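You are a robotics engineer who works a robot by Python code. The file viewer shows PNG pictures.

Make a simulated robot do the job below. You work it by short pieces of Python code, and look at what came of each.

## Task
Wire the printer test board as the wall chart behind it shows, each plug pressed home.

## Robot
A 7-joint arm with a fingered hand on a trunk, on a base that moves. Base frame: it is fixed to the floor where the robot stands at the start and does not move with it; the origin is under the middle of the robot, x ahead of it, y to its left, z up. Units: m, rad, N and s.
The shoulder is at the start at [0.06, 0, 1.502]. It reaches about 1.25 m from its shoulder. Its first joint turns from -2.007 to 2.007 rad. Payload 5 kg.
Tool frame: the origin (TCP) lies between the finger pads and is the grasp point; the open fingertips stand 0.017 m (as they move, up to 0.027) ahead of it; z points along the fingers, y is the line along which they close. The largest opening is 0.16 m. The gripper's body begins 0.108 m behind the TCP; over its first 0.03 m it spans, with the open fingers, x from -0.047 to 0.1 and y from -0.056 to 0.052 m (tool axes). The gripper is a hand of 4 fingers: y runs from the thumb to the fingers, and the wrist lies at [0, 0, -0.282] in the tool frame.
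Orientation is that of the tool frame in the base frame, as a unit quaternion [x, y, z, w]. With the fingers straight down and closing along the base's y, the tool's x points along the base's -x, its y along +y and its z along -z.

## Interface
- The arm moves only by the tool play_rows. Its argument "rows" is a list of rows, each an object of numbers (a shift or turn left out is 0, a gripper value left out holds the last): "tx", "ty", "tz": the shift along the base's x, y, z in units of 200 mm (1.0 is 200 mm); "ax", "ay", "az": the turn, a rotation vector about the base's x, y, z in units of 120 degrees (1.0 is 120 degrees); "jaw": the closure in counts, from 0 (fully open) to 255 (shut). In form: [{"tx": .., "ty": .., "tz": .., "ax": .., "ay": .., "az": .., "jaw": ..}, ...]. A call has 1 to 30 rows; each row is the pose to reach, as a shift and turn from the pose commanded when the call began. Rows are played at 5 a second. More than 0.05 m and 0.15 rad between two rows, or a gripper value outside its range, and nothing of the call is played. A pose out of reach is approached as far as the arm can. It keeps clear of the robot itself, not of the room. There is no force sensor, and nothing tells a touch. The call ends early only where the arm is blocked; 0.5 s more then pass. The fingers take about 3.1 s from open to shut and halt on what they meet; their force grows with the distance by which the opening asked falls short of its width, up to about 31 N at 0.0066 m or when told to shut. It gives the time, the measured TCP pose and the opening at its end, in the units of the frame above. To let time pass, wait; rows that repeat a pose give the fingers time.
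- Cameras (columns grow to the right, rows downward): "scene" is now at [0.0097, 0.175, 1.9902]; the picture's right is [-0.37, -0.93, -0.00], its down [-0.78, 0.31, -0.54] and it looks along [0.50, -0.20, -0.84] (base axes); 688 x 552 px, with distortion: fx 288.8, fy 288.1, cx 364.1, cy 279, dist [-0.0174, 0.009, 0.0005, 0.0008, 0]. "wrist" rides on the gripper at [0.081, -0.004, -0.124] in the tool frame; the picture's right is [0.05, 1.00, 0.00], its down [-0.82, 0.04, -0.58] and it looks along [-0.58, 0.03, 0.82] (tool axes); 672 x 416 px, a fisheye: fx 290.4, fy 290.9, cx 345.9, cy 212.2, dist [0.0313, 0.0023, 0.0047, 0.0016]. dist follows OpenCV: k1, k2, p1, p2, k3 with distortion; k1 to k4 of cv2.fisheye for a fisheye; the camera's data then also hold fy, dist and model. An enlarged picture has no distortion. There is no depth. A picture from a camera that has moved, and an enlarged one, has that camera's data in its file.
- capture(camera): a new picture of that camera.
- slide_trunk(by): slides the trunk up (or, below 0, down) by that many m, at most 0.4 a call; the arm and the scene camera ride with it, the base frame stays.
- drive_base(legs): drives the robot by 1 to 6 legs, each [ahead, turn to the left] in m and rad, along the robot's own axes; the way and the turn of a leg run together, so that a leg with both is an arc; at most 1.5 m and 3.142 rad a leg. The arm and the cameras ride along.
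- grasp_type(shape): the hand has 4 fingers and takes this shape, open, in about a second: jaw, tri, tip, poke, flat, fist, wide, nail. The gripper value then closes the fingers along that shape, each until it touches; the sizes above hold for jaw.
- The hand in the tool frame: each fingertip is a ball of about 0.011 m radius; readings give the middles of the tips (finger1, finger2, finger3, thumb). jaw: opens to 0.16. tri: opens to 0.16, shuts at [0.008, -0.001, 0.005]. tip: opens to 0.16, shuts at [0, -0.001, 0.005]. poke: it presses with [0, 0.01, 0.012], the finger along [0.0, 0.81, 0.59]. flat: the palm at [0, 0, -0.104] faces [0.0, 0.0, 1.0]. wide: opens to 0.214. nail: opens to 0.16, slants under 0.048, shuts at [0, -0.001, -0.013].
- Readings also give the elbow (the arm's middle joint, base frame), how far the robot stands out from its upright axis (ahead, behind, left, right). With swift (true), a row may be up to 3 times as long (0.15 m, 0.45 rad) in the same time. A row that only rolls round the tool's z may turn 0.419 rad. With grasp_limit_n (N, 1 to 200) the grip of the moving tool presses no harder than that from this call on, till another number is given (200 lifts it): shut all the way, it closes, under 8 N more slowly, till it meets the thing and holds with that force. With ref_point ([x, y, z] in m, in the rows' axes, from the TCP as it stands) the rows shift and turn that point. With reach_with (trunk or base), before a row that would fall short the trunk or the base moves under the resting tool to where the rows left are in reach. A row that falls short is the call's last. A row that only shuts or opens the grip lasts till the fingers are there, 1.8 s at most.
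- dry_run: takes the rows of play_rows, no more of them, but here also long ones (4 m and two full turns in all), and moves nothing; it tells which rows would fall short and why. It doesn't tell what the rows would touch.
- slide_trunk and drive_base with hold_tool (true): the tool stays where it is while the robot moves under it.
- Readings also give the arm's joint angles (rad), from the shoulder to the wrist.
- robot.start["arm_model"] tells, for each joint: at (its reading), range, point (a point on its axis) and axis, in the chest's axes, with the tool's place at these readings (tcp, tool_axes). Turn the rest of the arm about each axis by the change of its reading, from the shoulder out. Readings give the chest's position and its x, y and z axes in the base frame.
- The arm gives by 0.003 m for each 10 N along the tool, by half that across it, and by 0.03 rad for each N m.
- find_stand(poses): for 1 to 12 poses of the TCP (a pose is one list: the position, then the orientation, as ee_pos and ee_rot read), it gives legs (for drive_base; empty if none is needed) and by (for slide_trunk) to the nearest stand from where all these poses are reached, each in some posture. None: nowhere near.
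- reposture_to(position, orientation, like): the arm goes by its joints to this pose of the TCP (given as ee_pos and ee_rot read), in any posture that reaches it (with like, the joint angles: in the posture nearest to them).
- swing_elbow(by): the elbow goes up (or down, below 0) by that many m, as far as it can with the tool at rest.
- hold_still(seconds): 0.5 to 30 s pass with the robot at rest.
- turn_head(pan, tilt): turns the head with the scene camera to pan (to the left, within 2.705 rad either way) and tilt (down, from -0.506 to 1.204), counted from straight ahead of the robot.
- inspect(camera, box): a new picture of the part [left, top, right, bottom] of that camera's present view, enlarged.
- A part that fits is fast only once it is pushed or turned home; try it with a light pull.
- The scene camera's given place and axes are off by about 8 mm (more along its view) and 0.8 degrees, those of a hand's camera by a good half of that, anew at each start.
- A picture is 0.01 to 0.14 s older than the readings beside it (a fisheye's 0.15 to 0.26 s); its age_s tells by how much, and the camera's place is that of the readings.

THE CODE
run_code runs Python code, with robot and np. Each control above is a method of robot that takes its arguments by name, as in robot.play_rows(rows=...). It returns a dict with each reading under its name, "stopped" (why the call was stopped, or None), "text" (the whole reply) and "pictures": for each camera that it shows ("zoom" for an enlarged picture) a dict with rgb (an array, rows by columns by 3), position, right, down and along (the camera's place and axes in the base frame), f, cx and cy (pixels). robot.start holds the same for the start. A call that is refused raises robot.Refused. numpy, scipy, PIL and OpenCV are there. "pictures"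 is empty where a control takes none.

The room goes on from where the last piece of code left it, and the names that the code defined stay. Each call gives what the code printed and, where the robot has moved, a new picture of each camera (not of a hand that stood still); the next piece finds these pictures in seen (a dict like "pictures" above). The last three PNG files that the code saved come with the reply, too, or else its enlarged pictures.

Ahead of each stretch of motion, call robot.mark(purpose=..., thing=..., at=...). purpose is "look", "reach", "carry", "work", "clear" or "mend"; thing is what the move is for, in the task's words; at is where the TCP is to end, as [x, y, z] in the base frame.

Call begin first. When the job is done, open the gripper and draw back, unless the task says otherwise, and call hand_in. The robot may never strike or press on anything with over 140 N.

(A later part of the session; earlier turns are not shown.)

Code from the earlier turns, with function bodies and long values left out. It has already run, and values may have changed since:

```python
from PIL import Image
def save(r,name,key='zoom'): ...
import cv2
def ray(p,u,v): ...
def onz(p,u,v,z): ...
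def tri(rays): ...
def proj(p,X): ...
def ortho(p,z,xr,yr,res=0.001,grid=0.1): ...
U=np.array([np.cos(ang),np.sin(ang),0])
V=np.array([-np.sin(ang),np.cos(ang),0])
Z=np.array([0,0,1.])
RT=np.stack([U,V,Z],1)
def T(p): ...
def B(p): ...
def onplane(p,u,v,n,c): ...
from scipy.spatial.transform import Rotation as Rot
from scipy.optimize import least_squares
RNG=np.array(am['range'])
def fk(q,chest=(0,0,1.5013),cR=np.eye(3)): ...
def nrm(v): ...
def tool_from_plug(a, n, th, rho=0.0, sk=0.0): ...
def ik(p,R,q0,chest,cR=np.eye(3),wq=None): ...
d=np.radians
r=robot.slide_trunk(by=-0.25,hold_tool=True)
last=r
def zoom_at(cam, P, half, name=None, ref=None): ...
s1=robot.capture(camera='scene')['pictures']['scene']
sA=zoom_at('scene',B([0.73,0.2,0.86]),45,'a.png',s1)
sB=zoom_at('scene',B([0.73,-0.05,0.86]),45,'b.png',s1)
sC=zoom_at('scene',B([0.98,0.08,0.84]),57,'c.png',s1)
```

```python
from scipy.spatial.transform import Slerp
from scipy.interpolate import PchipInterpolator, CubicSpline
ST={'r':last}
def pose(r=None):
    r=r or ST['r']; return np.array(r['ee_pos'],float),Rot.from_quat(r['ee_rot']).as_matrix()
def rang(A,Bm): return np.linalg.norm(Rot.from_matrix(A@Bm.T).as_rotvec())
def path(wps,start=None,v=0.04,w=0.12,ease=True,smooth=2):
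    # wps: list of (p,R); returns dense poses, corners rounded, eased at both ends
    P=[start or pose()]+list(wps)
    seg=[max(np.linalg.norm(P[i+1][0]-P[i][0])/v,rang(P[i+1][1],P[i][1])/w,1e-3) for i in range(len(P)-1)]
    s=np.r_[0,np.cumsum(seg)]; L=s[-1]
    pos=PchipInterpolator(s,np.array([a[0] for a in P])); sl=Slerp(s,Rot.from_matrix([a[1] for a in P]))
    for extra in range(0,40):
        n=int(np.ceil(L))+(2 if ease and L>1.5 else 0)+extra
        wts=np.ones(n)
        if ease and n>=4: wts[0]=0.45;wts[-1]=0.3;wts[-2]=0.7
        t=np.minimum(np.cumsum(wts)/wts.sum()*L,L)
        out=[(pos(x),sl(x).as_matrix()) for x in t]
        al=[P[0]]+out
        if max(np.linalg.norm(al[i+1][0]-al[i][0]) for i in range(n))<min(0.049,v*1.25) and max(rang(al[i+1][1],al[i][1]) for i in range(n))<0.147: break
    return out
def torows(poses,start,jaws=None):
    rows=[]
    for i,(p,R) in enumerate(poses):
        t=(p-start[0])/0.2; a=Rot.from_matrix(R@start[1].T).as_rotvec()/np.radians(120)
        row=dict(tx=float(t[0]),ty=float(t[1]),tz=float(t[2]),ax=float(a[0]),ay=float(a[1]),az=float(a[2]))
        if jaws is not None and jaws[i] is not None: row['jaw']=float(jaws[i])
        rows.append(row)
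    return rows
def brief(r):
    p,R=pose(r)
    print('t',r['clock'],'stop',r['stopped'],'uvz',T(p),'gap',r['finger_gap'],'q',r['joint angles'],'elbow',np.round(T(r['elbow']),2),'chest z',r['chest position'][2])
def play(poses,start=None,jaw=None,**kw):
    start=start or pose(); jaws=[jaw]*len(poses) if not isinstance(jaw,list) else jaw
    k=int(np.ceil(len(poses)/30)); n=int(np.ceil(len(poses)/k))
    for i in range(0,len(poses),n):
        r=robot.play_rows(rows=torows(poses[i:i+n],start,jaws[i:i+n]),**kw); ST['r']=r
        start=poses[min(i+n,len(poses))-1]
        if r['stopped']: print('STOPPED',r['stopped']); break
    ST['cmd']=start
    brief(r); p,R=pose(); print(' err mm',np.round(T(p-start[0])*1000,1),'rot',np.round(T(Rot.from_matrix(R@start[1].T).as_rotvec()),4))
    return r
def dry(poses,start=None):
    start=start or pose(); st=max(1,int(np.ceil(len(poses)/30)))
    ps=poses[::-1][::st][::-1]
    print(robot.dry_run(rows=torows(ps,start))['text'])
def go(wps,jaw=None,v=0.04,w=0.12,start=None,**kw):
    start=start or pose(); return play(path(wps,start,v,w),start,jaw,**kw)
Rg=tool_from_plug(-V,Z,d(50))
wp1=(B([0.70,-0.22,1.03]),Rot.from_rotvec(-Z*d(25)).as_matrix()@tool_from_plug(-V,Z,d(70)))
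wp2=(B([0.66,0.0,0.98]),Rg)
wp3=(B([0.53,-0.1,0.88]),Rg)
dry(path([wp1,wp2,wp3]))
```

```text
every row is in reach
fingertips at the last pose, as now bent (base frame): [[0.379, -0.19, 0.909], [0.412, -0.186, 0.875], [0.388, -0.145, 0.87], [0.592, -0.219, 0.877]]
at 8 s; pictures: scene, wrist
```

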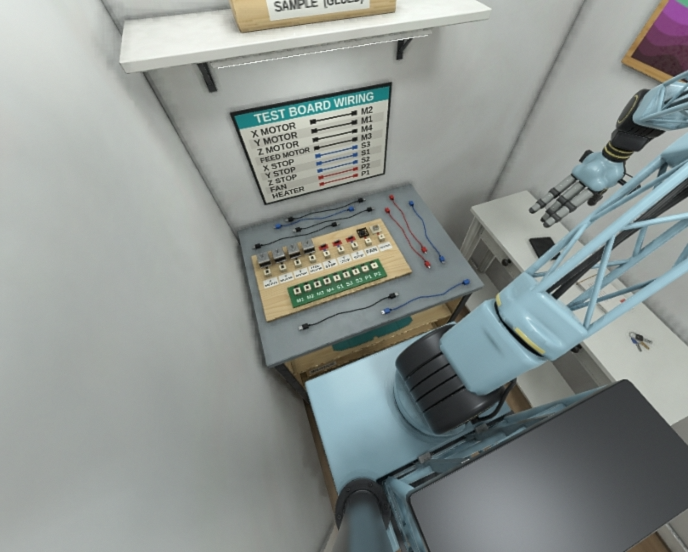

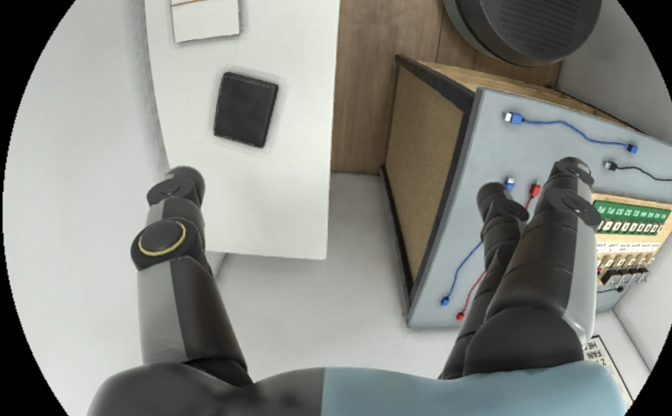

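```python
S1={}
for nm,c in dict(fl=(0.53,0.15),fr=(0.52,-0.2),r=(0.62,-0.3),rb=(0.92,-0.28),bl=(0.97,0.2),br=(0.98,-0.08)).items():
    S1[nm]=zoom_at('scene',B([c[0],c[1],0.84]),57,None,s1)
S1['A']=sA;S1['B']=sB;S1['C']=sC
VIEWS=[]
def snap(cam='wrist',tag=''):
    p=robot.capture(camera=cam)['pictures'][cam]; p['rd']={k:v for k,v in ST['r'].items() if k not in('pictures','text')}; p['tag']=tag
    return p
W0=snap()
robot.mark(purpose='reach',thing='plug of the front black lead',at=list(B([0.53,-0.1,0.84])))
r=go([wp1])
W1=snap()
W1z=[zoom_at('wrist',B([0.73,-0.08,0.86]),90,'a.png',W1),zoom_at('wrist',B([0.73,0.17,0.86]),70,'b.png',W1),zoom_at('wrist',B([0.63,-0.31,0.84]),60,'c.png',W1)]
```

```text
t 11.1 stop None uvz [ 0.7004 -0.219   1.0289] gap 0.1602 q [0.693, 0.66, 0.602, 1.96, -0.897, 0.955, -2.215] elbow [ 0.42 -0.19  1.62] chest z 1.2513
 err mm [ 0.4  1.  -1.1] rot [-0.0019  0.0019  0.0001]
at 11 s; pictures: scene, wrist, a.png, b.png, c.png
```

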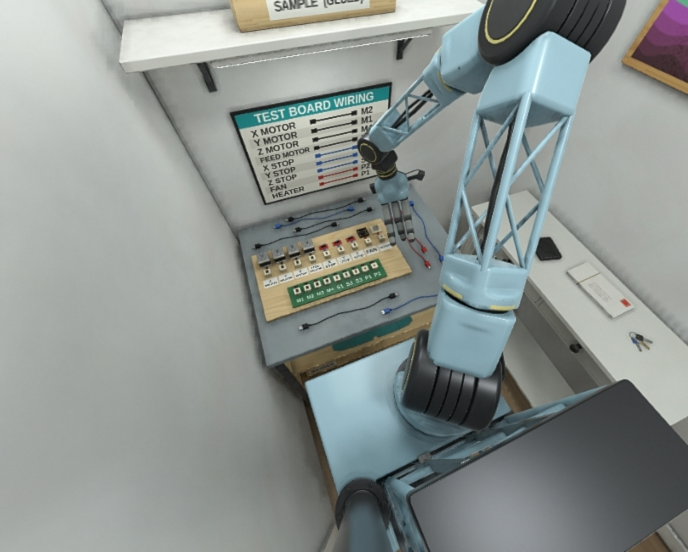

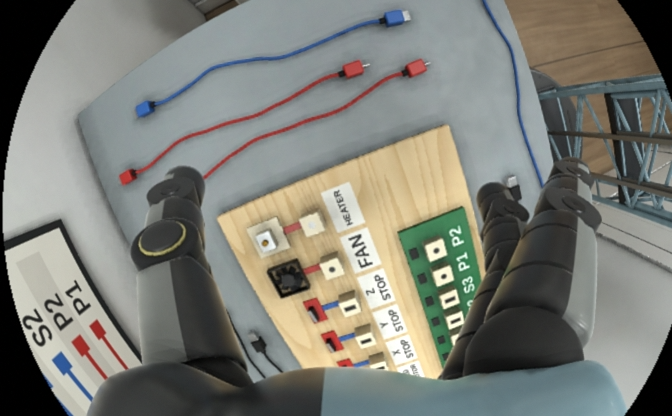

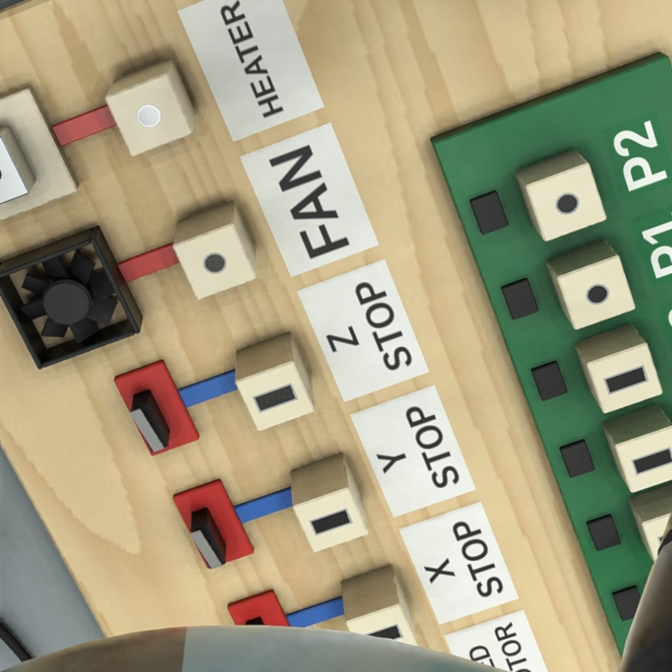

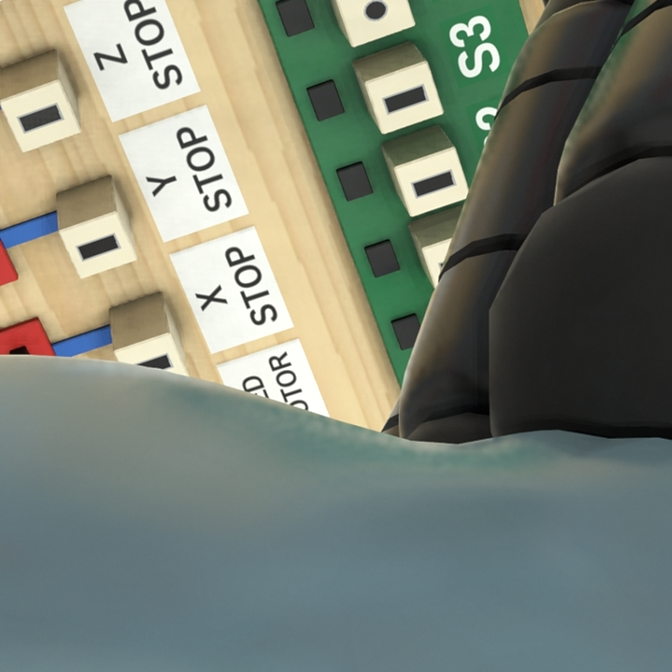

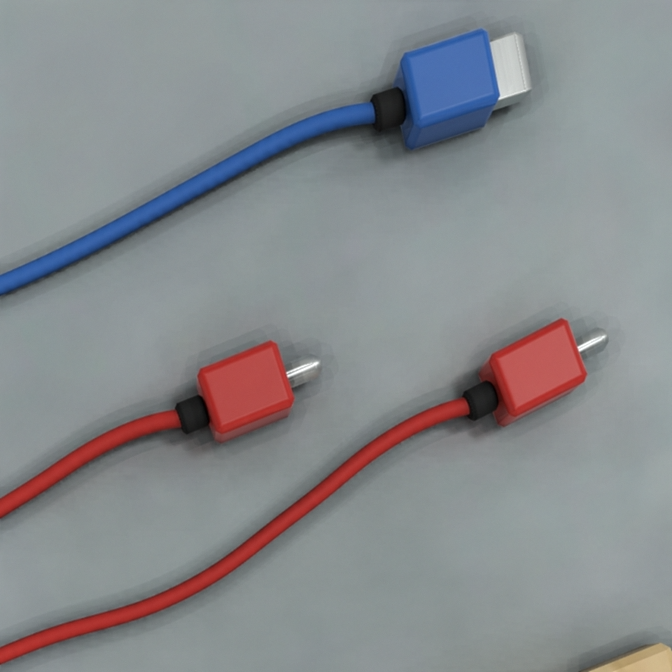

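```python
W1z+= [zoom_at('wrist',B([0.79,-0.11,0.87]),56,None,W1),zoom_at('wrist',B([0.665,-0.04,0.87]),56,None,W1),zoom_at('wrist',B([0.98,-0.33,0.84]),70,'c.png',W1),zoom_at('wrist',B([0.98,-0.15,0.84]),60,None,W1)]
wp2=(B([0.68,0.10,1.0]),Rg)
r=go([wp2],jaw=130)
print(r['fingertips'])
W2=snap()
W2z=[zoom_at('wrist',B([0.73,0.18,0.86]),110,'a.png',W2),zoom_at('wrist',B([0.73,-0.05,0.86]),110,'b.png',W2)]
```

```text
t 13.7 stop None uvz [0.6787 0.0998 1.0003] gap 0.0789 q [0.009, 0.801, 0.627, 1.984, -1.075, 1.286, -1.81] elbow [0.53 0.02 1.57] chest z 1.2513
 err mm [-1.3 -0.2  0.3] rot [ 0.0043 -0.0044  0.0008]
[[0.0301, 0.1248, -0.0154], [-0.0002, 0.0501, 0.0061], [-0.0298, 0.1256, -0.0153], [0.0002, -0.0533, 0.0042]]
at 14 s; pictures: scene, wrist, c.png, a.png, b.png
```

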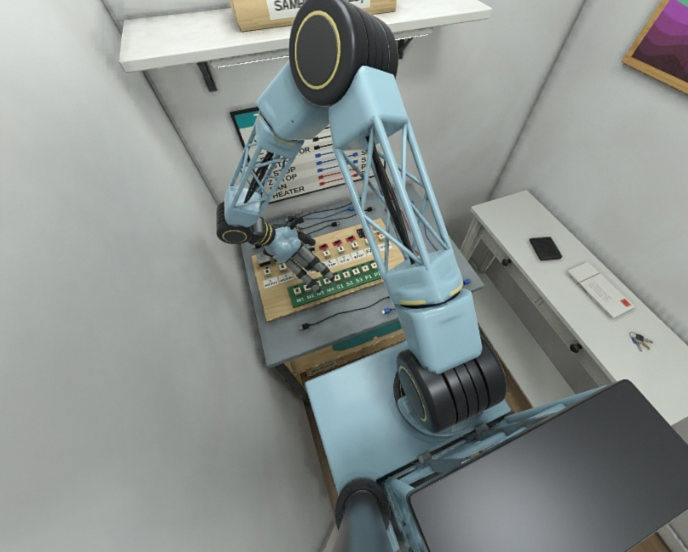

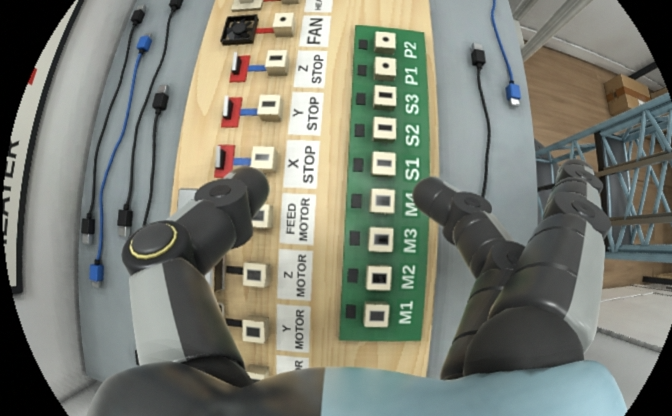

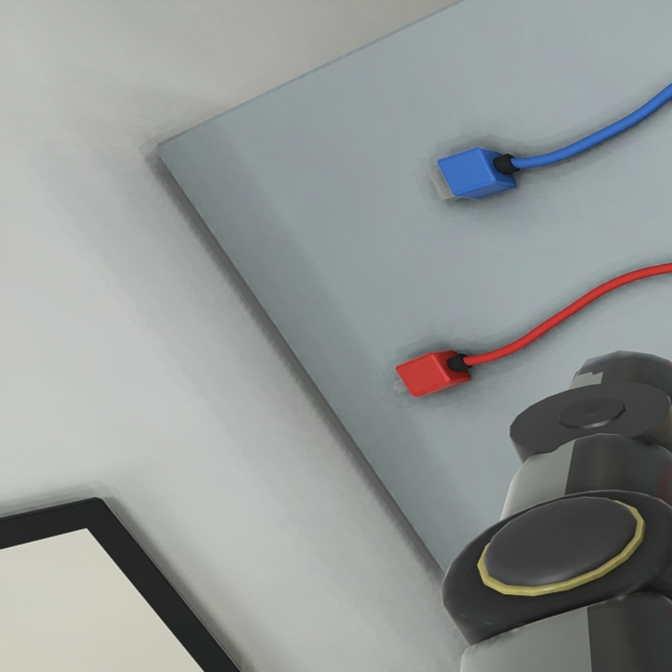

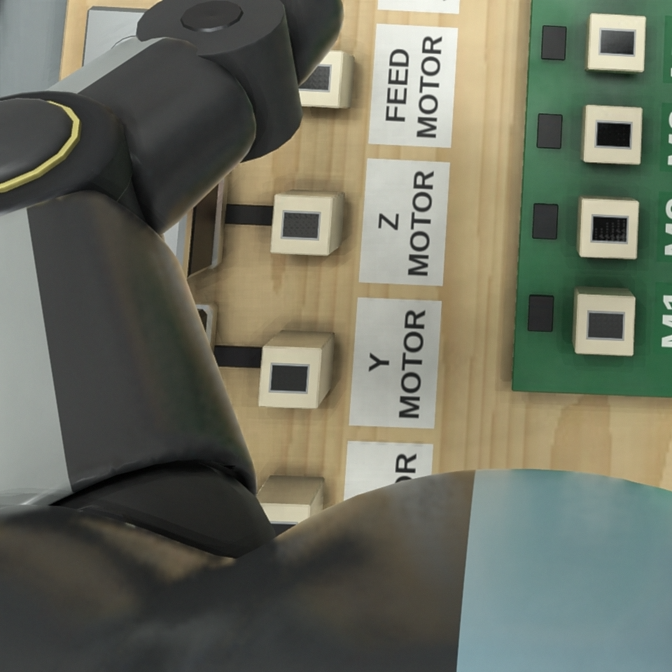

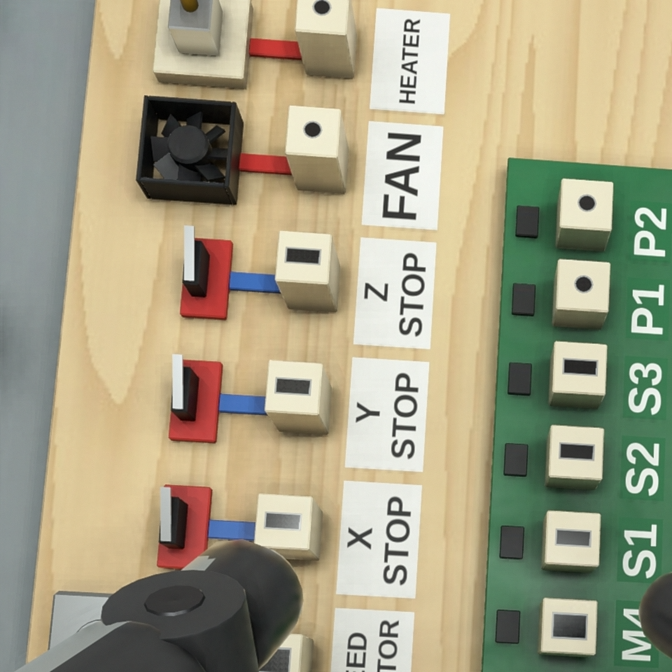

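```python
W2z+=[zoom_at('wrist',B([0.665,0.17,0.87]),56,None,W2),zoom_at('wrist',B([0.665,0.06,0.87]),56,'a.png',W2),zoom_at('wrist',B([0.665,-0.05,0.87]),56,None,W2),
      zoom_at('wrist',B([0.79,0.2,0.87]),56,None,W2),zoom_at('wrist',B([0.79,0.03,0.87]),56,None,W2),zoom_at('wrist',B([0.79,-0.1,0.87]),56,None,W2),
      zoom_at('wrist',B([0.99,0.16,0.84]),70,'b.png',W2),zoom_at('wrist',B([0.98,-0.1,0.84]),70,'c.png',W2),zoom_at('wrist',B([0.51,-0.08,0.84]),56,None,W2)]
pr={'HEAT':((148,116),(321,7),(522,132)),'FAN':((214,263),(313,129),(422,163)),'ZS':((275,398),(303,256),(319,194)),'YS':((330,521),(293,386),(214,226)),'P2':((567,203),(586,203),(468,352)),'P1':((597,294),(584,284),(399,375)),'S3':((625,378),(580,367),(326,398))}
for k,(a,b,c) in pr.items():
    x,e=tri([ray(W1z[0],*a),ray(W2z[1],*b)]); print(k,T(x),np.round(e[0]*1000,2),'scene',T(onz(sB,*c,x[2])))
```

```text
HEAT [ 0.7545 -0.1763  0.883 ] 0.01 scene [ 0.7668 -0.1602  0.883 ]
FAN [ 0.7549 -0.1207  0.8834] 0.28 scene [ 0.7663 -0.1046  0.8834]
ZS [ 0.7556 -0.0648  0.8835] 0.18 scene [ 0.7665 -0.0488  0.8835]
YS [ 0.7564 -0.0094  0.8835] 0.22 scene [0.7665 0.007  0.8835]
P2 [ 0.6391 -0.0952  0.8833] 0.3 scene [ 0.6493 -0.0812  0.8833]
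P1 [ 0.6393 -0.0593  0.8836] 0.03 scene [ 0.6488 -0.0454  0.8836]
S3 [ 0.6398 -0.0238  0.8832] 0.11 scene [ 0.6495 -0.0086  0.8832]
at 14 s; pictures: a.png, b.png, c.png
```

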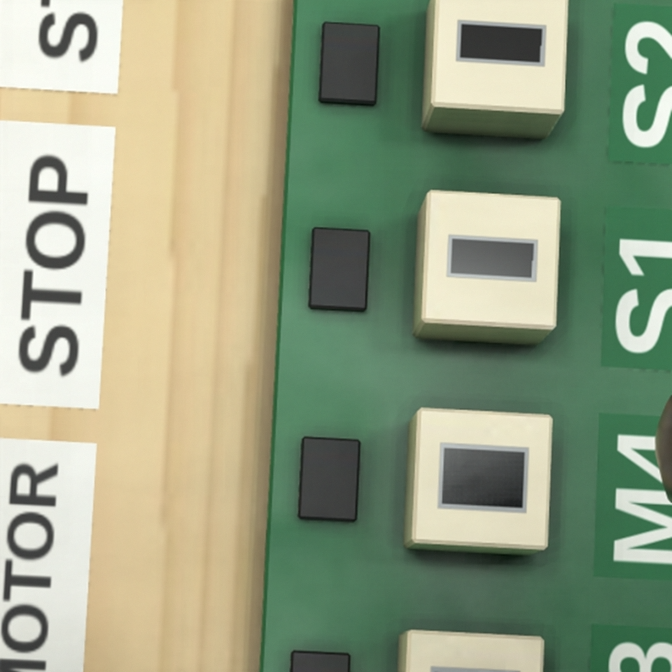

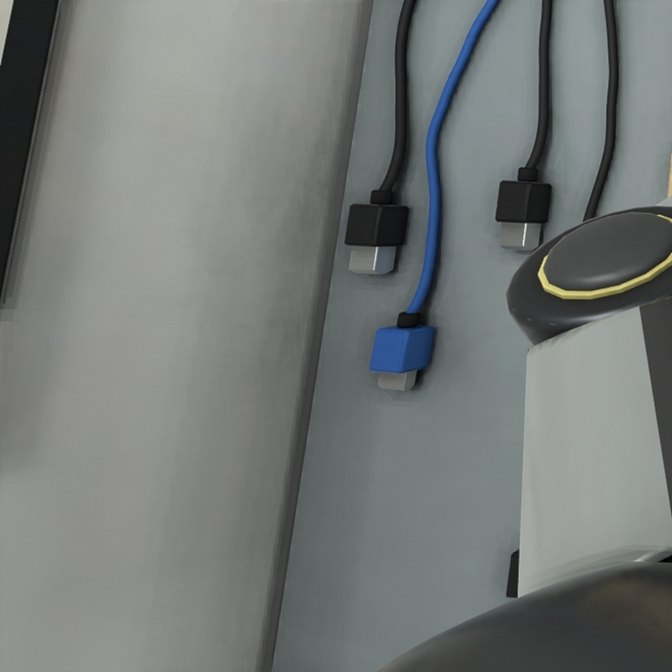

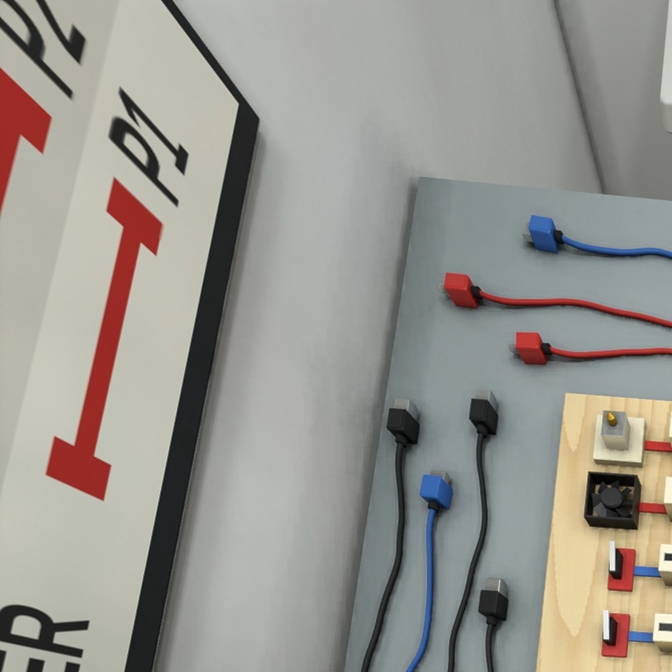

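```python
def tr(nm,*obs):
    x,e=tri([ray(p,*uv) for p,uv in obs]); print(nm,T(x),np.round(np.array(e)*1000,2)); return T(x)
tr('table BR corner',(W1z[5],(159,146)),(W2z[9],(419,177)))
tr('chart BR corner',(W1z[5],(103,498)),(W2z[9],(259,119)))
tr('blue far top',(W1z[5],(467,171)),(W2z[9],(539,232)))
tr('red far top',(W1z[5],(422,374)),(W2z[9],(457,288)))
tr('pcb corner',(W1z[0],(432,140)),(W2z[1],(510,158)))
tr('label ZS corner',(W1z[0],(298,291)),(W2z[1],(359,238)))
tr('label ZS corner2',(W1z[0],(428,372)),(W2z[1],(431,349)))
tr('fan hub',(W1z[0],(65,300)),(W2z[1],(187,144)))
tr('board BR',(W1,(218,215)),(W2z[9],(566,394)))
def ortho2(p,z,ur,vr,res=0.001,grid=0.05):
    us=np.arange(ur[1],ur[0],-res); vs=np.arange(vr[1],vr[0],-res)
    X,Y=np.meshgrid(us,vs,indexing='ij')
    uv=proj(p,np.stack([X,Y,np.full_like(X,z)],-1)@RT.T).astype(np.float32)
    im=cv2.remap(p['rgb'],uv[...,0],uv[...,1],cv2.INTER_CUBIC)
    H,W=p['rgb'].shape[:2]; m=(uv[...,0]>2)&(uv[...,0]<W-3)&(uv[...,1]>2)&(uv[...,1]<H-3)
    return im,m
def ticks(im,ur,vr,res,grid):
    im=np.ascontiguousarray(im)
    for x in np.arange(np.ceil(ur[0]/grid)*grid,ur[1],grid):
        r=int(round((ur[1]-x)/res)); cv2.line(im,(0,r),(10,r),(255,255,0),1); cv2.putText(im,'%.2f'%x,(12,r+4),0,0.38,(255,255,0),1)
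    for y in np.arange(np.ceil(vr[0]/grid)*grid,vr[1],grid):
        c=int(round((vr[1]-y)/res)); cv2.line(im,(c,0),(c,10),(255,255,0),1); cv2.putText(im,'%.2f'%y,(c-15,22),0,0.38,(255,255,0),1)
    return im
Image.fromarray(W1z[3]['rgb']).save('a.png');Image.fromarray(W2z[10]['rgb']).save('b.png');Image.fromarray(W2z[5]['rgb']).save('c.png')
```

```text
table BR corner [ 1.0222 -0.4493  0.8451] [1.24 1.24]
chart BR corner [ 1.0248 -0.3112  0.9368] [0.44 0.44]
blue far top [ 0.9024 -0.3887  0.8529] [0.79 0.79]
red far top [ 0.9685 -0.324   0.8546] [0.22 0.22]
pcb corner [ 0.6716 -0.127   0.8674] [0.28 0.28]
label ZS corner [ 0.7366 -0.089   0.8624] [0.47 0.47]
label ZS corner2 [ 0.7032 -0.0393  0.8627] [0.45 0.45]
fan hub [ 0.8121 -0.122   0.8702] [0.04 0.04]
board BR [ 0.8616 -0.2245  0.8576] [1.34 1.34]
at 14 s; pictures: a.png, b.png, c.png
```

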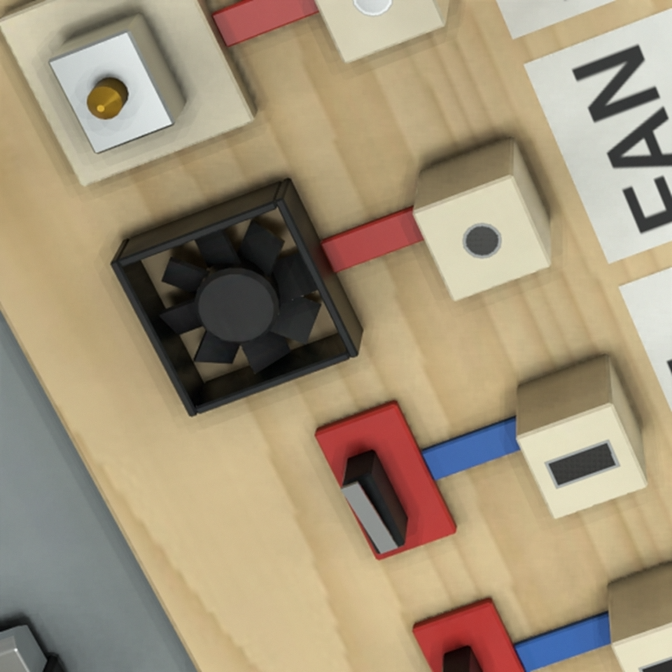

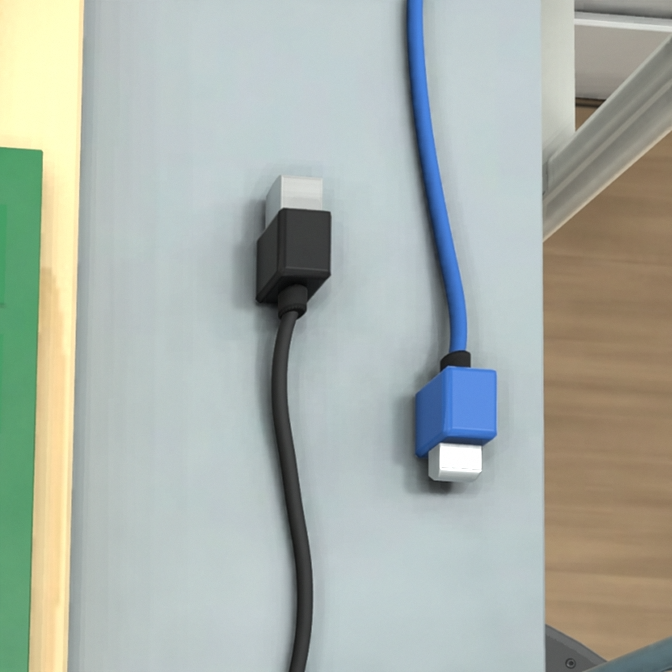

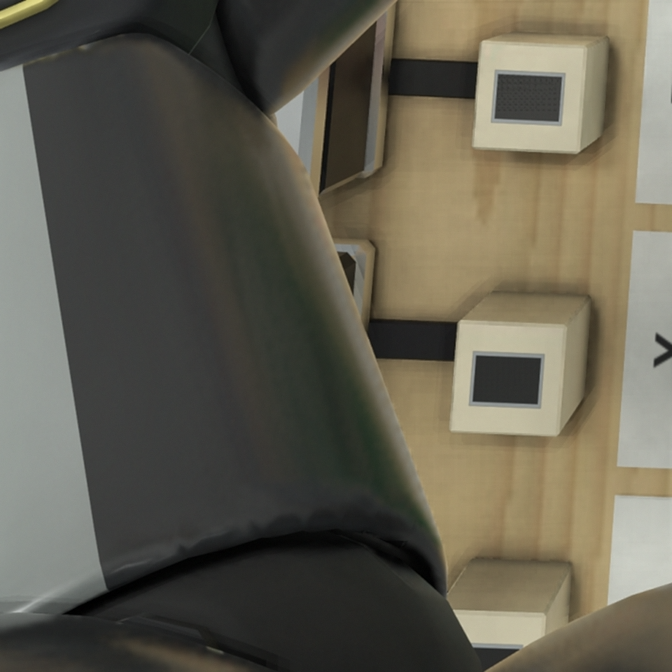

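```python
DEV=['XM','YM','ZM','FM','XS','YS','ZS','FAN','HEAT']; CON=['M1','M2','M3','M4','S1','S2','S3','P1','P2']
SOCK={}
for i,k in enumerate(DEV): SOCK[k]=np.array([0.7545+0.0005*(8-i),-0.1763+0.0557*(8-i),0.8834])
for i,k in enumerate(CON): SOCK[k]=np.array([0.639+0.0003*(8-i),-0.0952+0.0358*(8-i),0.8834])
def find_hole(p,c,res=0.0001,half=0.016,dbg=None):
    ur=(c[0]-half,c[0]+half);vr=(c[1]-half,c[1]+half)
    im,m=ortho2(p,c[2],ur,vr,res)
    n=im.shape[0]; k=int(0.011/res)
    if not m[n//2-k:n//2+k,n//2-k:n//2+k].all(): return None
    f=cv2.GaussianBlur(im.astype(np.float32),(0,0),1.2)
    yel=(f[...,0]+f[...,1])/2-f[...,2]
    g=f.mean(2); cen=(slice(n//2-k,n//2+k),)*2
    gt=np.percentile(g[cen],70); top=np.abs(g-gt)<8; yt=np.median(yel[cen][top[cen]])
    if yt<10 or gt<120: return None
    hole=((yel<0.5*yt)|(g<0.75*gt)).astype(np.uint8)
    nl,lab,st,ce=cv2.connectedComponentsWithStats(hole)
    best=None
    for j in range(1,nl):
        x,y,w,h,a=st[j]
        if a*res*res>20e-6 and w*res<0.017 and h*res<0.017 and x>0 and y>0 and x+w<n and y+h<n and np.hypot(*(ce[j]-n/2))*res<0.007 and a>0.7*w*h: best=j
    if best is None: return None
    P=np.array([ur[1]-ce[best][1]*res,vr[1]-ce[best][0]*res,c[2]])
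    if dbg is not None: dbg.append(im)
    return proj(p,B(P)),P,st[best][2:4]*res
OBS=[]
def collect(name,zs,off=(0,0,0),names=None):
    got={}
    for p in zs:
        for k in (names or SOCK):
            o=find_hole(p,SOCK[k]+np.array(off))
            if o is not None and (k not in got or p['f']>got[k][0]['f']): got[k]=(p,o)
    for k,(p,o) in got.items():
        print(name,k,o[1],np.round(o[2]*1000,1))
    return [(name,k,p,o[0]) for k,(p,o) in got.items()]
OBS=collect('W1',W1z)+collect('W2',W2z)+collect('S1',[sA,sB],(0.010,0.0155,0))
```

```text
W1 YS [ 0.7565 -0.0092  0.8834] [ 7.1 14.6]
W1 ZS [ 0.7558 -0.0649  0.8834] [ 7.2 14.6]
W1 FAN [ 0.755  -0.1207  0.8834] [7.8 7.9]
W1 HEAT [ 0.7543 -0.1765  0.8834] [7.8 8. ]
W1 S3 [ 0.6398 -0.0234  0.8834] [ 7.1 14.7]
W1 P1 [ 0.6394 -0.0593  0.8834] [7.8 7.9]
W1 P2 [ 0.6389 -0.0952  0.8834] [7.8 8. ]
W1 S2 [0.6402 0.0126 0.8834] [ 7.1 14.6]
W2 YM [0.759  0.2129 0.8834] [10.8 14.4]
W2 ZM [0.7583 0.1573 0.8834] [10.8 14.4]
W2 M1 [0.6427 0.1904 0.8834] [10.7 14.3]
W2 M2 [0.6423 0.1547 0.8834] [10.7 14.4]
W2 M3 [0.6419 0.119  0.8834] [10.7 14.4]
W2 M4 [0.6414 0.0833 0.8834] [10.8 14.3]
W2 XS [0.757  0.0461 0.8834] [ 7.1 14.6]
W2 YS [ 0.7563 -0.0094  0.8834] [ 7.  14.5]
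W2 ZS [ 0.7556 -0.065   0.8834] [ 7.  14.6]
W2 FAN [ 0.7549 -0.1205  0.8834] [7.7 7.8]
W2 S1 [0.6409 0.0476 0.8834] [ 7.1 14.6]
W2 S2 [0.6405 0.0118 0.8834] [ 7.1 14.5]
W2 S3 [ 0.64   -0.0238  0.8834] [ 7.  14.6]
W2 P1 [ 0.6396 -0.0595  0.8834] [7.8 7.9]
W2 P2 [ 0.6391 -0.0952  0.8834] [7.7 7.9]
S1 XM [0.7654 0.2874 0.8834] [10.8 14.5]
S1 YM [0.7656 0.2313 0.8834] [10.7 14.3]
S1 ZM [0.7658 0.1752 0.8834] [10.7 14.4]
S1 FM [0.7659 0.1192 0.8834] [10.7 14.2]
S1 XS [0.7662 0.0632 0.8834] [ 6.9 14.5]
S1 M1 [0.6482 0.2065 0.8834] [10.8 14.4]
S1 M2 [0.6484 0.1705 0.8834] [10.7 14.4]
S1 M3 [0.6488 0.1345 0.8834] [10.6 14.3]
S1 M4 [0.6489 0.0985 0.8834] [10.6 14.3]
S1 YS [0.7663 0.0072 0.8834] [ 7.  14.5]
S1 ZS [ 0.7665 -0.0487  0.8834] [ 6.9 14.5]
S1 FAN [ 0.7667 -0.1047  0.8834] [7.2 7.6]
S1 HEAT [ 0.7668 -0.1606  0.8834] [7.5 7.6]
S1 S1 [0.649  0.0626 0.8834] [ 6.9 14.5]
S1 S2 [0.6491 0.0266 0.8834] [ 7.  14.6]
S1 S3 [ 0.6492 -0.0094  0.8834] [ 6.9 14.5]
S1 P1 [ 0.6493 -0.0454  0.8834] [7.4 7.5]
S1 P2 [ 0.6495 -0.0813  0.8834] [7.4 7.5]
at 14 s; pictures: none, as the robot has not moved
```

```python
CAL={'wrist':np.zeros(6),'scene':np.zeros(6)}
def camR(p):
    M=np.stack([p['right'],p['down'],p['along']],1); u_,_,vt=np.linalg.svd(M); return u_@vt
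def camof(p): return 'scene' if p['position'][2]>1.55 else 'wrist'
def fix(p,c=None,dv=None):
    c=CAL[camof(p)] if c is None else c
    if dv is not None: c=c+dv
    R=camR(p); q=dict(p); q['position']=np.array(p['position'])+R@c[:3]; R2=R@Rot.from_rotvec(c[3:]).as_matrix()
    q['right'],q['down'],q['along']=R2.T; return q
def layout(b):
    # b: u0,v0,z,yaw,rowdist,voffset
    c,s=np.cos(b[3]),np.sin(b[3]); out={}
    for i,k in enumerate(DEV): out[k]=np.array([b[4],(4-i)*0.056+b[5]])
    for i,k in enumerate(CON): out[k]=np.array([0,(4-i)*0.036])
    return {k:np.array([b[0]+c*x-s*y,b[1]+s*x+c*y,b[2]]) for k,(x,y) in out.items()}
BRD=np.array([0.641,0.047,0.883,0,0.117,0.])
def bundle(OBS,extra=None,show=True):
    global BRD,SOCK,DV
    vs=sorted({o[0] for o in OBS})
    def f(x):
        L=layout(x[12:18]); res=[]
        for nm,k,p,uv in OBS:
            cam=camof(p); dv=x[18+6*vs.index(nm):24+6*vs.index(nm)]
            q=fix(p,x[:6] if cam=='wrist' else x[6:12],dv); X=B(L[k])
            dist=np.linalg.norm(X-q['position'])
            res+=list((proj(q,X)-uv)/p['f']*dist/(0.00012 if cam=='wrist' else 0.0002))
        res+=list(x[:3]/0.003)+list(x[3:6]/0.006)+list(x[6:9]/0.006)+list(x[9:12]/0.01)
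        for i in range(len(vs)): res+=list(x[18+6*i:21+6*i]/0.0005)+list(x[21+6*i:24+6*i]/0.0012)
        if extra: res+=list(extra(x))
        return np.array(res)
    s=least_squares(f,np.r_[CAL['wrist'],CAL['scene'],BRD,np.zeros(6*len(vs))],x_scale=0.001)
    x=s.x; CAL['wrist']=x[:6];CAL['scene']=x[6:12];BRD=x[12:18];SOCK=layout(BRD); DV={v:x[18+6*i:24+6*i] for i,v in enumerate(vs)}
    sd=np.sqrt(np.diag(np.linalg.inv(s.jac.T@s.jac)))
    if show:
        print('rms',np.sqrt(np.mean(s.fun**2)));print('wrist',x[:6]*1000,'sd',np.round(sd[:6]*1000,1));print('scene',x[6:12]*1000);print('board',BRD,'sd',np.round(sd[12:18]*1000,2))
        for v in vs: print(v,np.round(DV[v]*1000,2))
bundle(OBS)
def totool(p):
    P,R=pose(p['rd']); q=fix(p); q=dict(q); q['position']=R.T@(q['position']-P)
    for k in('right','down','along'): q[k]=R.T@q[k]
    return q
for W in (W0,W1,W2):
    P,R=pose(W['rd']); print(R.T@(W['position']-P),(R.T@camR(W)).T.ravel())
X=np.array([1.,0,0])
for W,pts in ((W1,[(173,191),(163,238),(571,202),(510,208)]),(W2,[(221,193),(153,240),(472,203),(583,209)])):
    q=totool(W); print([np.round(onplane(q,*uv,X,x0),4) for uv,x0 in zip(pts,(0.013,0.015,0.043 if W is W1 else 0.013,0.013 if W is W1 else 0.043))],proj(q,np.array(W['rd']['fingertips'])))
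a=robot.inspect(camera='wrist',box=[110,120,310,320])['pictures']['zoom'];Image.fromarray(a['rgb']).save('a.png')
b=robot.inspect(camera='wrist',box=[400,130,620,350])['pictures']['zoom'];Image.fromarray(b['rgb']).save('b.png')
c=zoom_at('scene',pose()[0]-0.1*pose()[1][:,2],70,'c.png')
```

```text
rms 0.31046659471932053
wrist [-2.2436  0.6125 -1.3656  0.9368 -1.0908 -2.5042] sd [2.  1.7 2.3 1.1 1.2 3. ]
scene [ 3.1738  0.1763 -0.8814 -1.3577 12.2938 11.4368]
board [ 0.6428  0.0478  0.8829 -0.0105  0.117   0.    ] sd [1.97 1.57 2.29 2.96 0.06 0.07]
S1 [ 0.02  0.   -0.01 -0.02  0.18  0.16]
W1 [-0.25 -0.15  0.26  0.47 -0.96 -0.55]
W2 [ 0.19  0.16 -0.3  -0.44  0.92  0.45]
[ 0.0816 -0.004  -0.1248] [ 0.0522  0.9986  0.0013 -0.8158  0.0434 -0.5767 -0.576   0.029   0.8169]
[ 0.0813 -0.0052 -0.1245] [ 0.0505  0.9987 -0.0017 -0.8141  0.0401 -0.5794 -0.5786  0.0307  0.8151]
[ 0.0815 -0.0044 -0.1231] [ 0.0508  0.9987 -0.0023 -0.8152  0.0401 -0.5778 -0.577   0.0313  0.8162]
[array([ 0.013 , -0.088 , -0.0178]), array([ 0.015 , -0.0727, -0.0539]), array([ 0.043 ,  0.0687, -0.0604]), array([ 0.013 ,  0.0766, -0.0199])] [[578.9917 178.32  ]
 [502.7434 202.5149]
 [539.4525 259.8345]
 [188.0806 189.8896]]
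[array([ 0.013 , -0.0608, -0.0162]), array([ 0.015 , -0.0759, -0.0536]), array([ 0.013 ,  0.0573, -0.0152]), array([ 0.043 ,  0.0732, -0.0622])] [[585.3422 183.5537]
 [440.4166 200.9292]
 [543.3423 264.6647]
 [251.1603 193.7814]]
at 14 s; pictures: a.png, b.png, c.png
```

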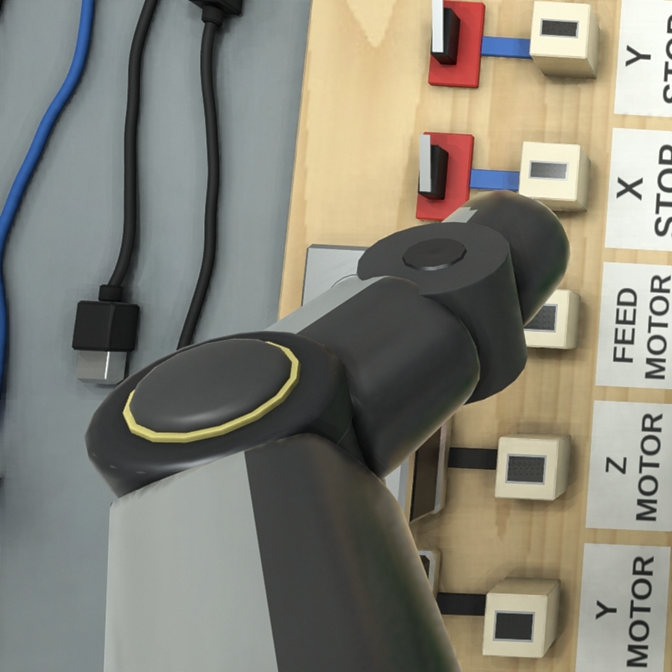

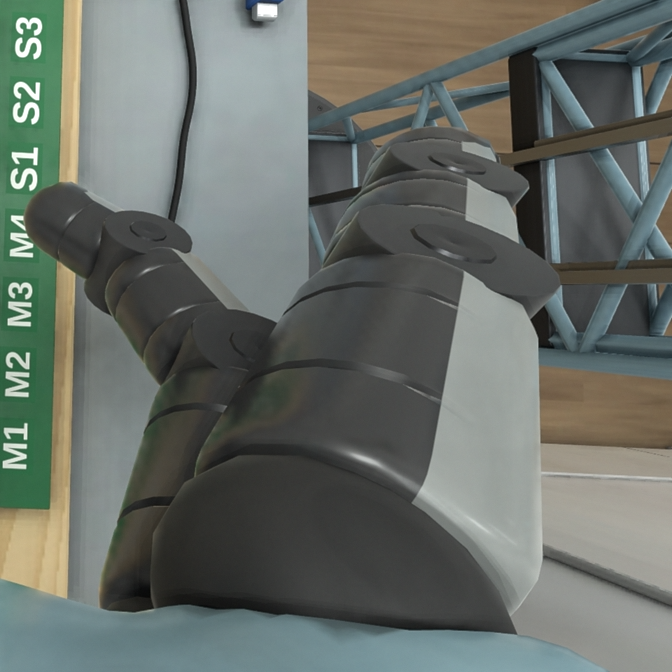

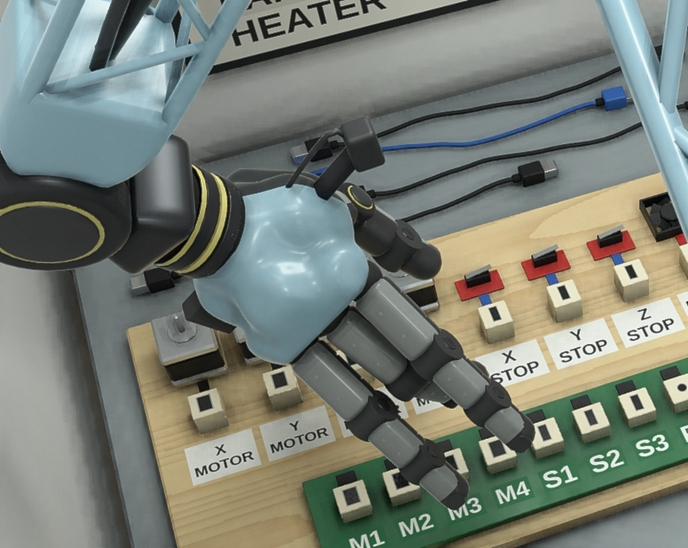

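```python
from scipy.spatial import ConvexHull
from scipy.ndimage import map_coordinates
def cbox(lo,hi,c):
    lo=np.array(lo,float);hi=np.array(hi,float);pts=[]
    for sx in(0,1):
        for sy in(0,1):
            for sz in(0,1):
                s=np.array([sx,sy,sz]);p=np.where(s,hi,lo);sg=np.where(s,-1.,1.)
                for ax in range(3):
                    o=sg*c;o[ax]=0;pts.append(p+o)
    return np.array(pts)
def cyl(x0,x1,r0,r1=None,n=16):
    r1=r0 if r1 is None else r1; t=np.arange(n)*2*np.pi/n
    return np.r_[np.c_[np.full(n,x0),r0*np.cos(t),r0*np.sin(t)],np.c_[np.full(n,x1),r1*np.cos(t),r1*np.sin(t)]]
# plug frame: x along the axis to the tip (0 at the body's front face), y wide, z thin; dims L,W,H,bl,bw,bh
DIM={'K':np.array([.021,.017,.017,.012,.012,.0085]),'B':np.array([.021,.017,.017,.009,.012,.0045]),'R':np.array([.021,.015,.015,.009,.0055,.0055])}
def parts(kind,dm=None):
    L,W,H,bl,bw,bh=DIM[kind] if dm is None else dm
    body=cbox([-L,-W/2,-H/2],[0,W/2,H/2],0.001)
    if kind=='R': blade=np.r_[cyl(0,bl-0.003,bw/2),cyl(bl-0.001,bl,bw*0.38,bw*0.2)]
    else:
        blade=np.r_[cbox([-0.0003,-bw/2,-bh/2],[bl-TAP[kind][0],bw/2,bh/2],0.0003),np.array([[bl,sy*(bw/2-TAP[kind][1]),sz*(bh/2-TAP[kind][2])] for sy in(-1,1) for sz in(-1,1)])]
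    return [body,blade,cyl(-L-0.006,-L,0.004)]
TAP={'K':[0.003,0.0008,0.0008],'B':[0.003,0.0008,0.0008]}
def sil(q,pts,step=6):
    uv=proj(q,pts); h=ConvexHull(uv).vertices; out=[]
    for i,j in zip(h,np.roll(h,-1)):
        L=np.linalg.norm(uv[j]-uv[i]); n=int(L//step)
        for t in (np.arange(n)+0.5)/max(n,1): out.append((i,j,t))
    return out,uv,h
def hidden(q,X,others):
    # is the ray from camera to X blocked by one of the convex hulls
    o=q['position'];res=np.zeros(len(X),bool)
    for pts in others:
        eq=ConvexHull(pts).equations; n=eq[:,:3];a=(n@o+eq[:,3])[None,:]+0.0002;b=(X-o)@n.T
        with np.errstate(divide='ignore',invalid='ignore'): t=-a/b
        t0=np.where(b<0,t,-np.inf).max(1);t1=np.where(b>0,t,np.inf).min(1)
        res|=(t0<t1)&(t0<1.0)
    return res
def fit_edges(build,x0,views,prior=None,ranges=(12,8,5,3,3),use=(0,1),occ=None,minr=5):
    # build(x)-> list of convex point sets (base frame); views: corrected pinhole cameras
    x=np.array(x0,float); ims=[cv2.GaussianBlur(q['rgb'].astype(np.float32),(0,0),1.0) for q in views]
    for rg in ranges:
        ps=build(x); M=[]
        for vi,q in enumerate(views):
            mmpx=np.linalg.norm(ps[0].mean(0)-q['position'])/q['f']*1000
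            r_=max(2,int(round(rg*min(1,0.2/mmpx)))) if mmpx>0.2 else int(rg*min(2,0.2/mmpx))
            for pi in use:
                sm,uv,h=sil(q,ps[pi],step=5 if mmpx<0.3 else 3)
                if not sm: continue
                I=np.array([s[0] for s in sm]);J=np.array([s[1] for s in sm]);t=np.array([s[2] for s in sm])[:,None]
                X=ps[pi][I]*(1-t)+ps[pi][J]*t; c=proj(q,X); e=uv[J]-uv[I]; e/=np.linalg.norm(e,axis=1)[:,None]; n=np.c_[e[:,1],-e[:,0]]
                ok=~hidden(q,X,[p for k,p in enumerate(ps) if k!=pi]+(occ or []))
                if pi==1: ok&=np.array([np.min(np.linalg.norm(X[k]-FRONT(ps),axis=-1))>0 and (X[k]-FRONT(ps)[0])@FRONT(ps)[1]>0.0006 for k in range(len(X))])
                H,W=ims[vi].shape[:2]; ok&=(c[:,0]>r_+2)&(c[:,0]<W-r_-3)&(c[:,1]>r_+2)&(c[:,1]<H-r_-3)
                s=np.arange(-r_-1,r_+1.01,0.5); pr=0
                for sh in(-1.5,0,1.5):
                    pp=c[:,None,:]+e[:,None,:]*sh+n[:,None,:]*s[None,:,None]
                    pr=pr+np.stack([map_coordinates(ims[vi][...,ch],[pp[...,1],pp[...,0]],order=1,mode='nearest') for ch in range(3)],-1)/3
                pr=np.sqrt(pr+8)*16
                g=np.linalg.norm(pr[:,2:]-pr[:,:-2],axis=-1); s2=s[1:-1]
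                gw=np.minimum(g,g.max(1,keepdims=True))*np.exp(-0.5*(s2/(1.2*r_))**2)
                k=np.clip(gw.argmax(1),1,len(s2)-2); ar=np.arange(len(k))
                a,b,cc=g[ar,k-1],g[ar,k],g[ar,k+1]; den=a-2*b+cc; off=np.where(den<-1e-6,0.5*(a-cc)/np.where(den<-1e-6,den,-1),0).clip(-1,1)
                tg=c+n*(s2[k]+0.5*off)[:,None]; ok&=b>minr
                if ok.any(): M.append((vi,pi,I[ok],J[ok],t[ok],tg[ok],n[ok],np.minimum(1,b[ok]/15)))
        def f(x):
            ps=build(x);res=[]
            for vi,pi,I,J,t,tg,n,w in M:
                res.append(((proj(views[vi],ps[pi][I]*(1-t)+ps[pi][J]*t)-tg)*n).sum(1)*w)
            res=np.concatenate(res); sc=max(0.7,rg/5); res=np.sign(res)*sc*np.sqrt(np.log1p((res/sc)**2))
            return np.r_[res,prior(x)] if prior else res
        s=least_squares(f,x,x_scale=0.001,diff_step=None,max_nfev=15); x=s.x
    try: sd=np.sqrt(np.diag(np.linalg.inv(s.jac.T@s.jac)))
    except Exception: sd=None
    return x,sd,M,float(np.sqrt(np.mean(s.fun**2)))
def FRONT(ps):
    a=nrm(ps[1].mean(0)-ps[2].mean(0)); ax=nrm(ps[2][16:].mean(0)-ps[2][:16].mean(0)); b=ps[0]@ax
    return np.array([ps[0].mean(0)+ax*(b.max()-b.mean()),ax])
def overlay(q,ps,M=None,vi=None,crop=None,size=400,col=(0,255,0)):
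    c=proj(q,np.concatenate(ps[:3])); lo=c.min(0);hi=c.max(0);h=crop or (hi-lo).max()*0.8; m=(lo+hi)/2; s=size/(2*h)
    A=np.array([[s,0,size/2-s*m[0]],[0,s,size/2-s*m[1]]]); im=cv2.warpAffine(q['rgb'],A,(size,size),flags=cv2.INTER_CUBIC)
    for p in ps:
        uv=proj(q,p)*s+A[:,2]; hh=ConvexHull(uv).vertices
        cv2.polylines(im,[(uv[hh]*16).astype(np.int32)],True,col,1,cv2.LINE_AA,4)
    for mm in (M or []):
        if mm[0]==vi:
            for pt in mm[5]*s+A[:,2]: cv2.circle(im,tuple(int(round(k)) for k in pt),1,(255,0,255),-1)
    return im
def place(kind,P,R,dm=None): return [P+p@R.T for p in parts(kind,dm)]
def flatR(yaw):
    a=B([np.cos(yaw),np.sin(yaw),0]); return np.stack([a,np.cross(Z,a),Z],1)
def fit_flat(kind,views,uv0,yaw0,zt=0.8445,dims=True):
    def build(x):
        dm=x[4:10] if dims else DIM[kind]
        return place(kind,B([x[0],x[1],x[2]+dm[2]/2]),flatR(x[3]),dm)
    x0=np.r_[uv0,zt,yaw0,DIM[kind] if dims else []]
    x,sd,M,rms=fit_edges(build,x0,views,prior=lambda x:np.r_[(x[2]-zt)/0.001,(x[4:]-x0[4:])/0.002])
    print(kind,np.round(x,4),'sd',np.round(sd*1000,2),'rms',round(rms,2))
    return x,np.hstack([overlay(q,build(x),M,i) for i,q in enumerate(views)])
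fW=lambda p,v: fix(p,None,DV.get(v))
q1=fW(W2z[10],'W2');q2=fW(S1['fr'],'S1');q3=fW(W1z[2],'W1');q4=fW(S1['r'],'S1')
c=T(onz(q1,305,210,0.8615));print(c); xK,i1=fit_flat('K',[q1,q2],c[:2],-np.pi/2)
c=T(onz(q3,492,63,0.8615));print(c); xB,i2=fit_flat('B',[q3,q4],c[:2],np.pi)
c=T(onz(q3,283,372,0.8595));print(c); xR,i3=fit_flat('R',[q3,q4],c[:2],np.pi)
Image.fromarray(np.vstack([i1,i2,i3])).save('a.png')
```

```text
[ 0.516  -0.1192  0.8615]
K [ 0.5147 -0.1212  0.8464 -1.5863  0.0195  0.0144  0.0139  0.0118  0.0135  0.0052] sd [0.1  0.13 0.17 6.67 0.14 0.1  0.19 0.29 0.49 0.85] rms 0.39
[ 0.5795 -0.3534  0.8615]
B [ 0.5787 -0.3539  0.8453  3.0523  0.0195  0.0147  0.0153  0.0089  0.0115  0.0056] sd [0.13 0.12 0.48 5.62 0.16 0.17 0.48 0.24 0.41 1.18] rms 0.51
[ 0.6446 -0.3136  0.8595]
R [ 0.644  -0.3138  0.8459  3.1171  0.0196  0.0146  0.0145  0.0086  0.002   0.0055] sd [0.09 0.11 0.49 7.23 0.16 0.16 0.67 1.37 0.27 2.  ] rms 0.44
at 14 s; pictures: a.png
```

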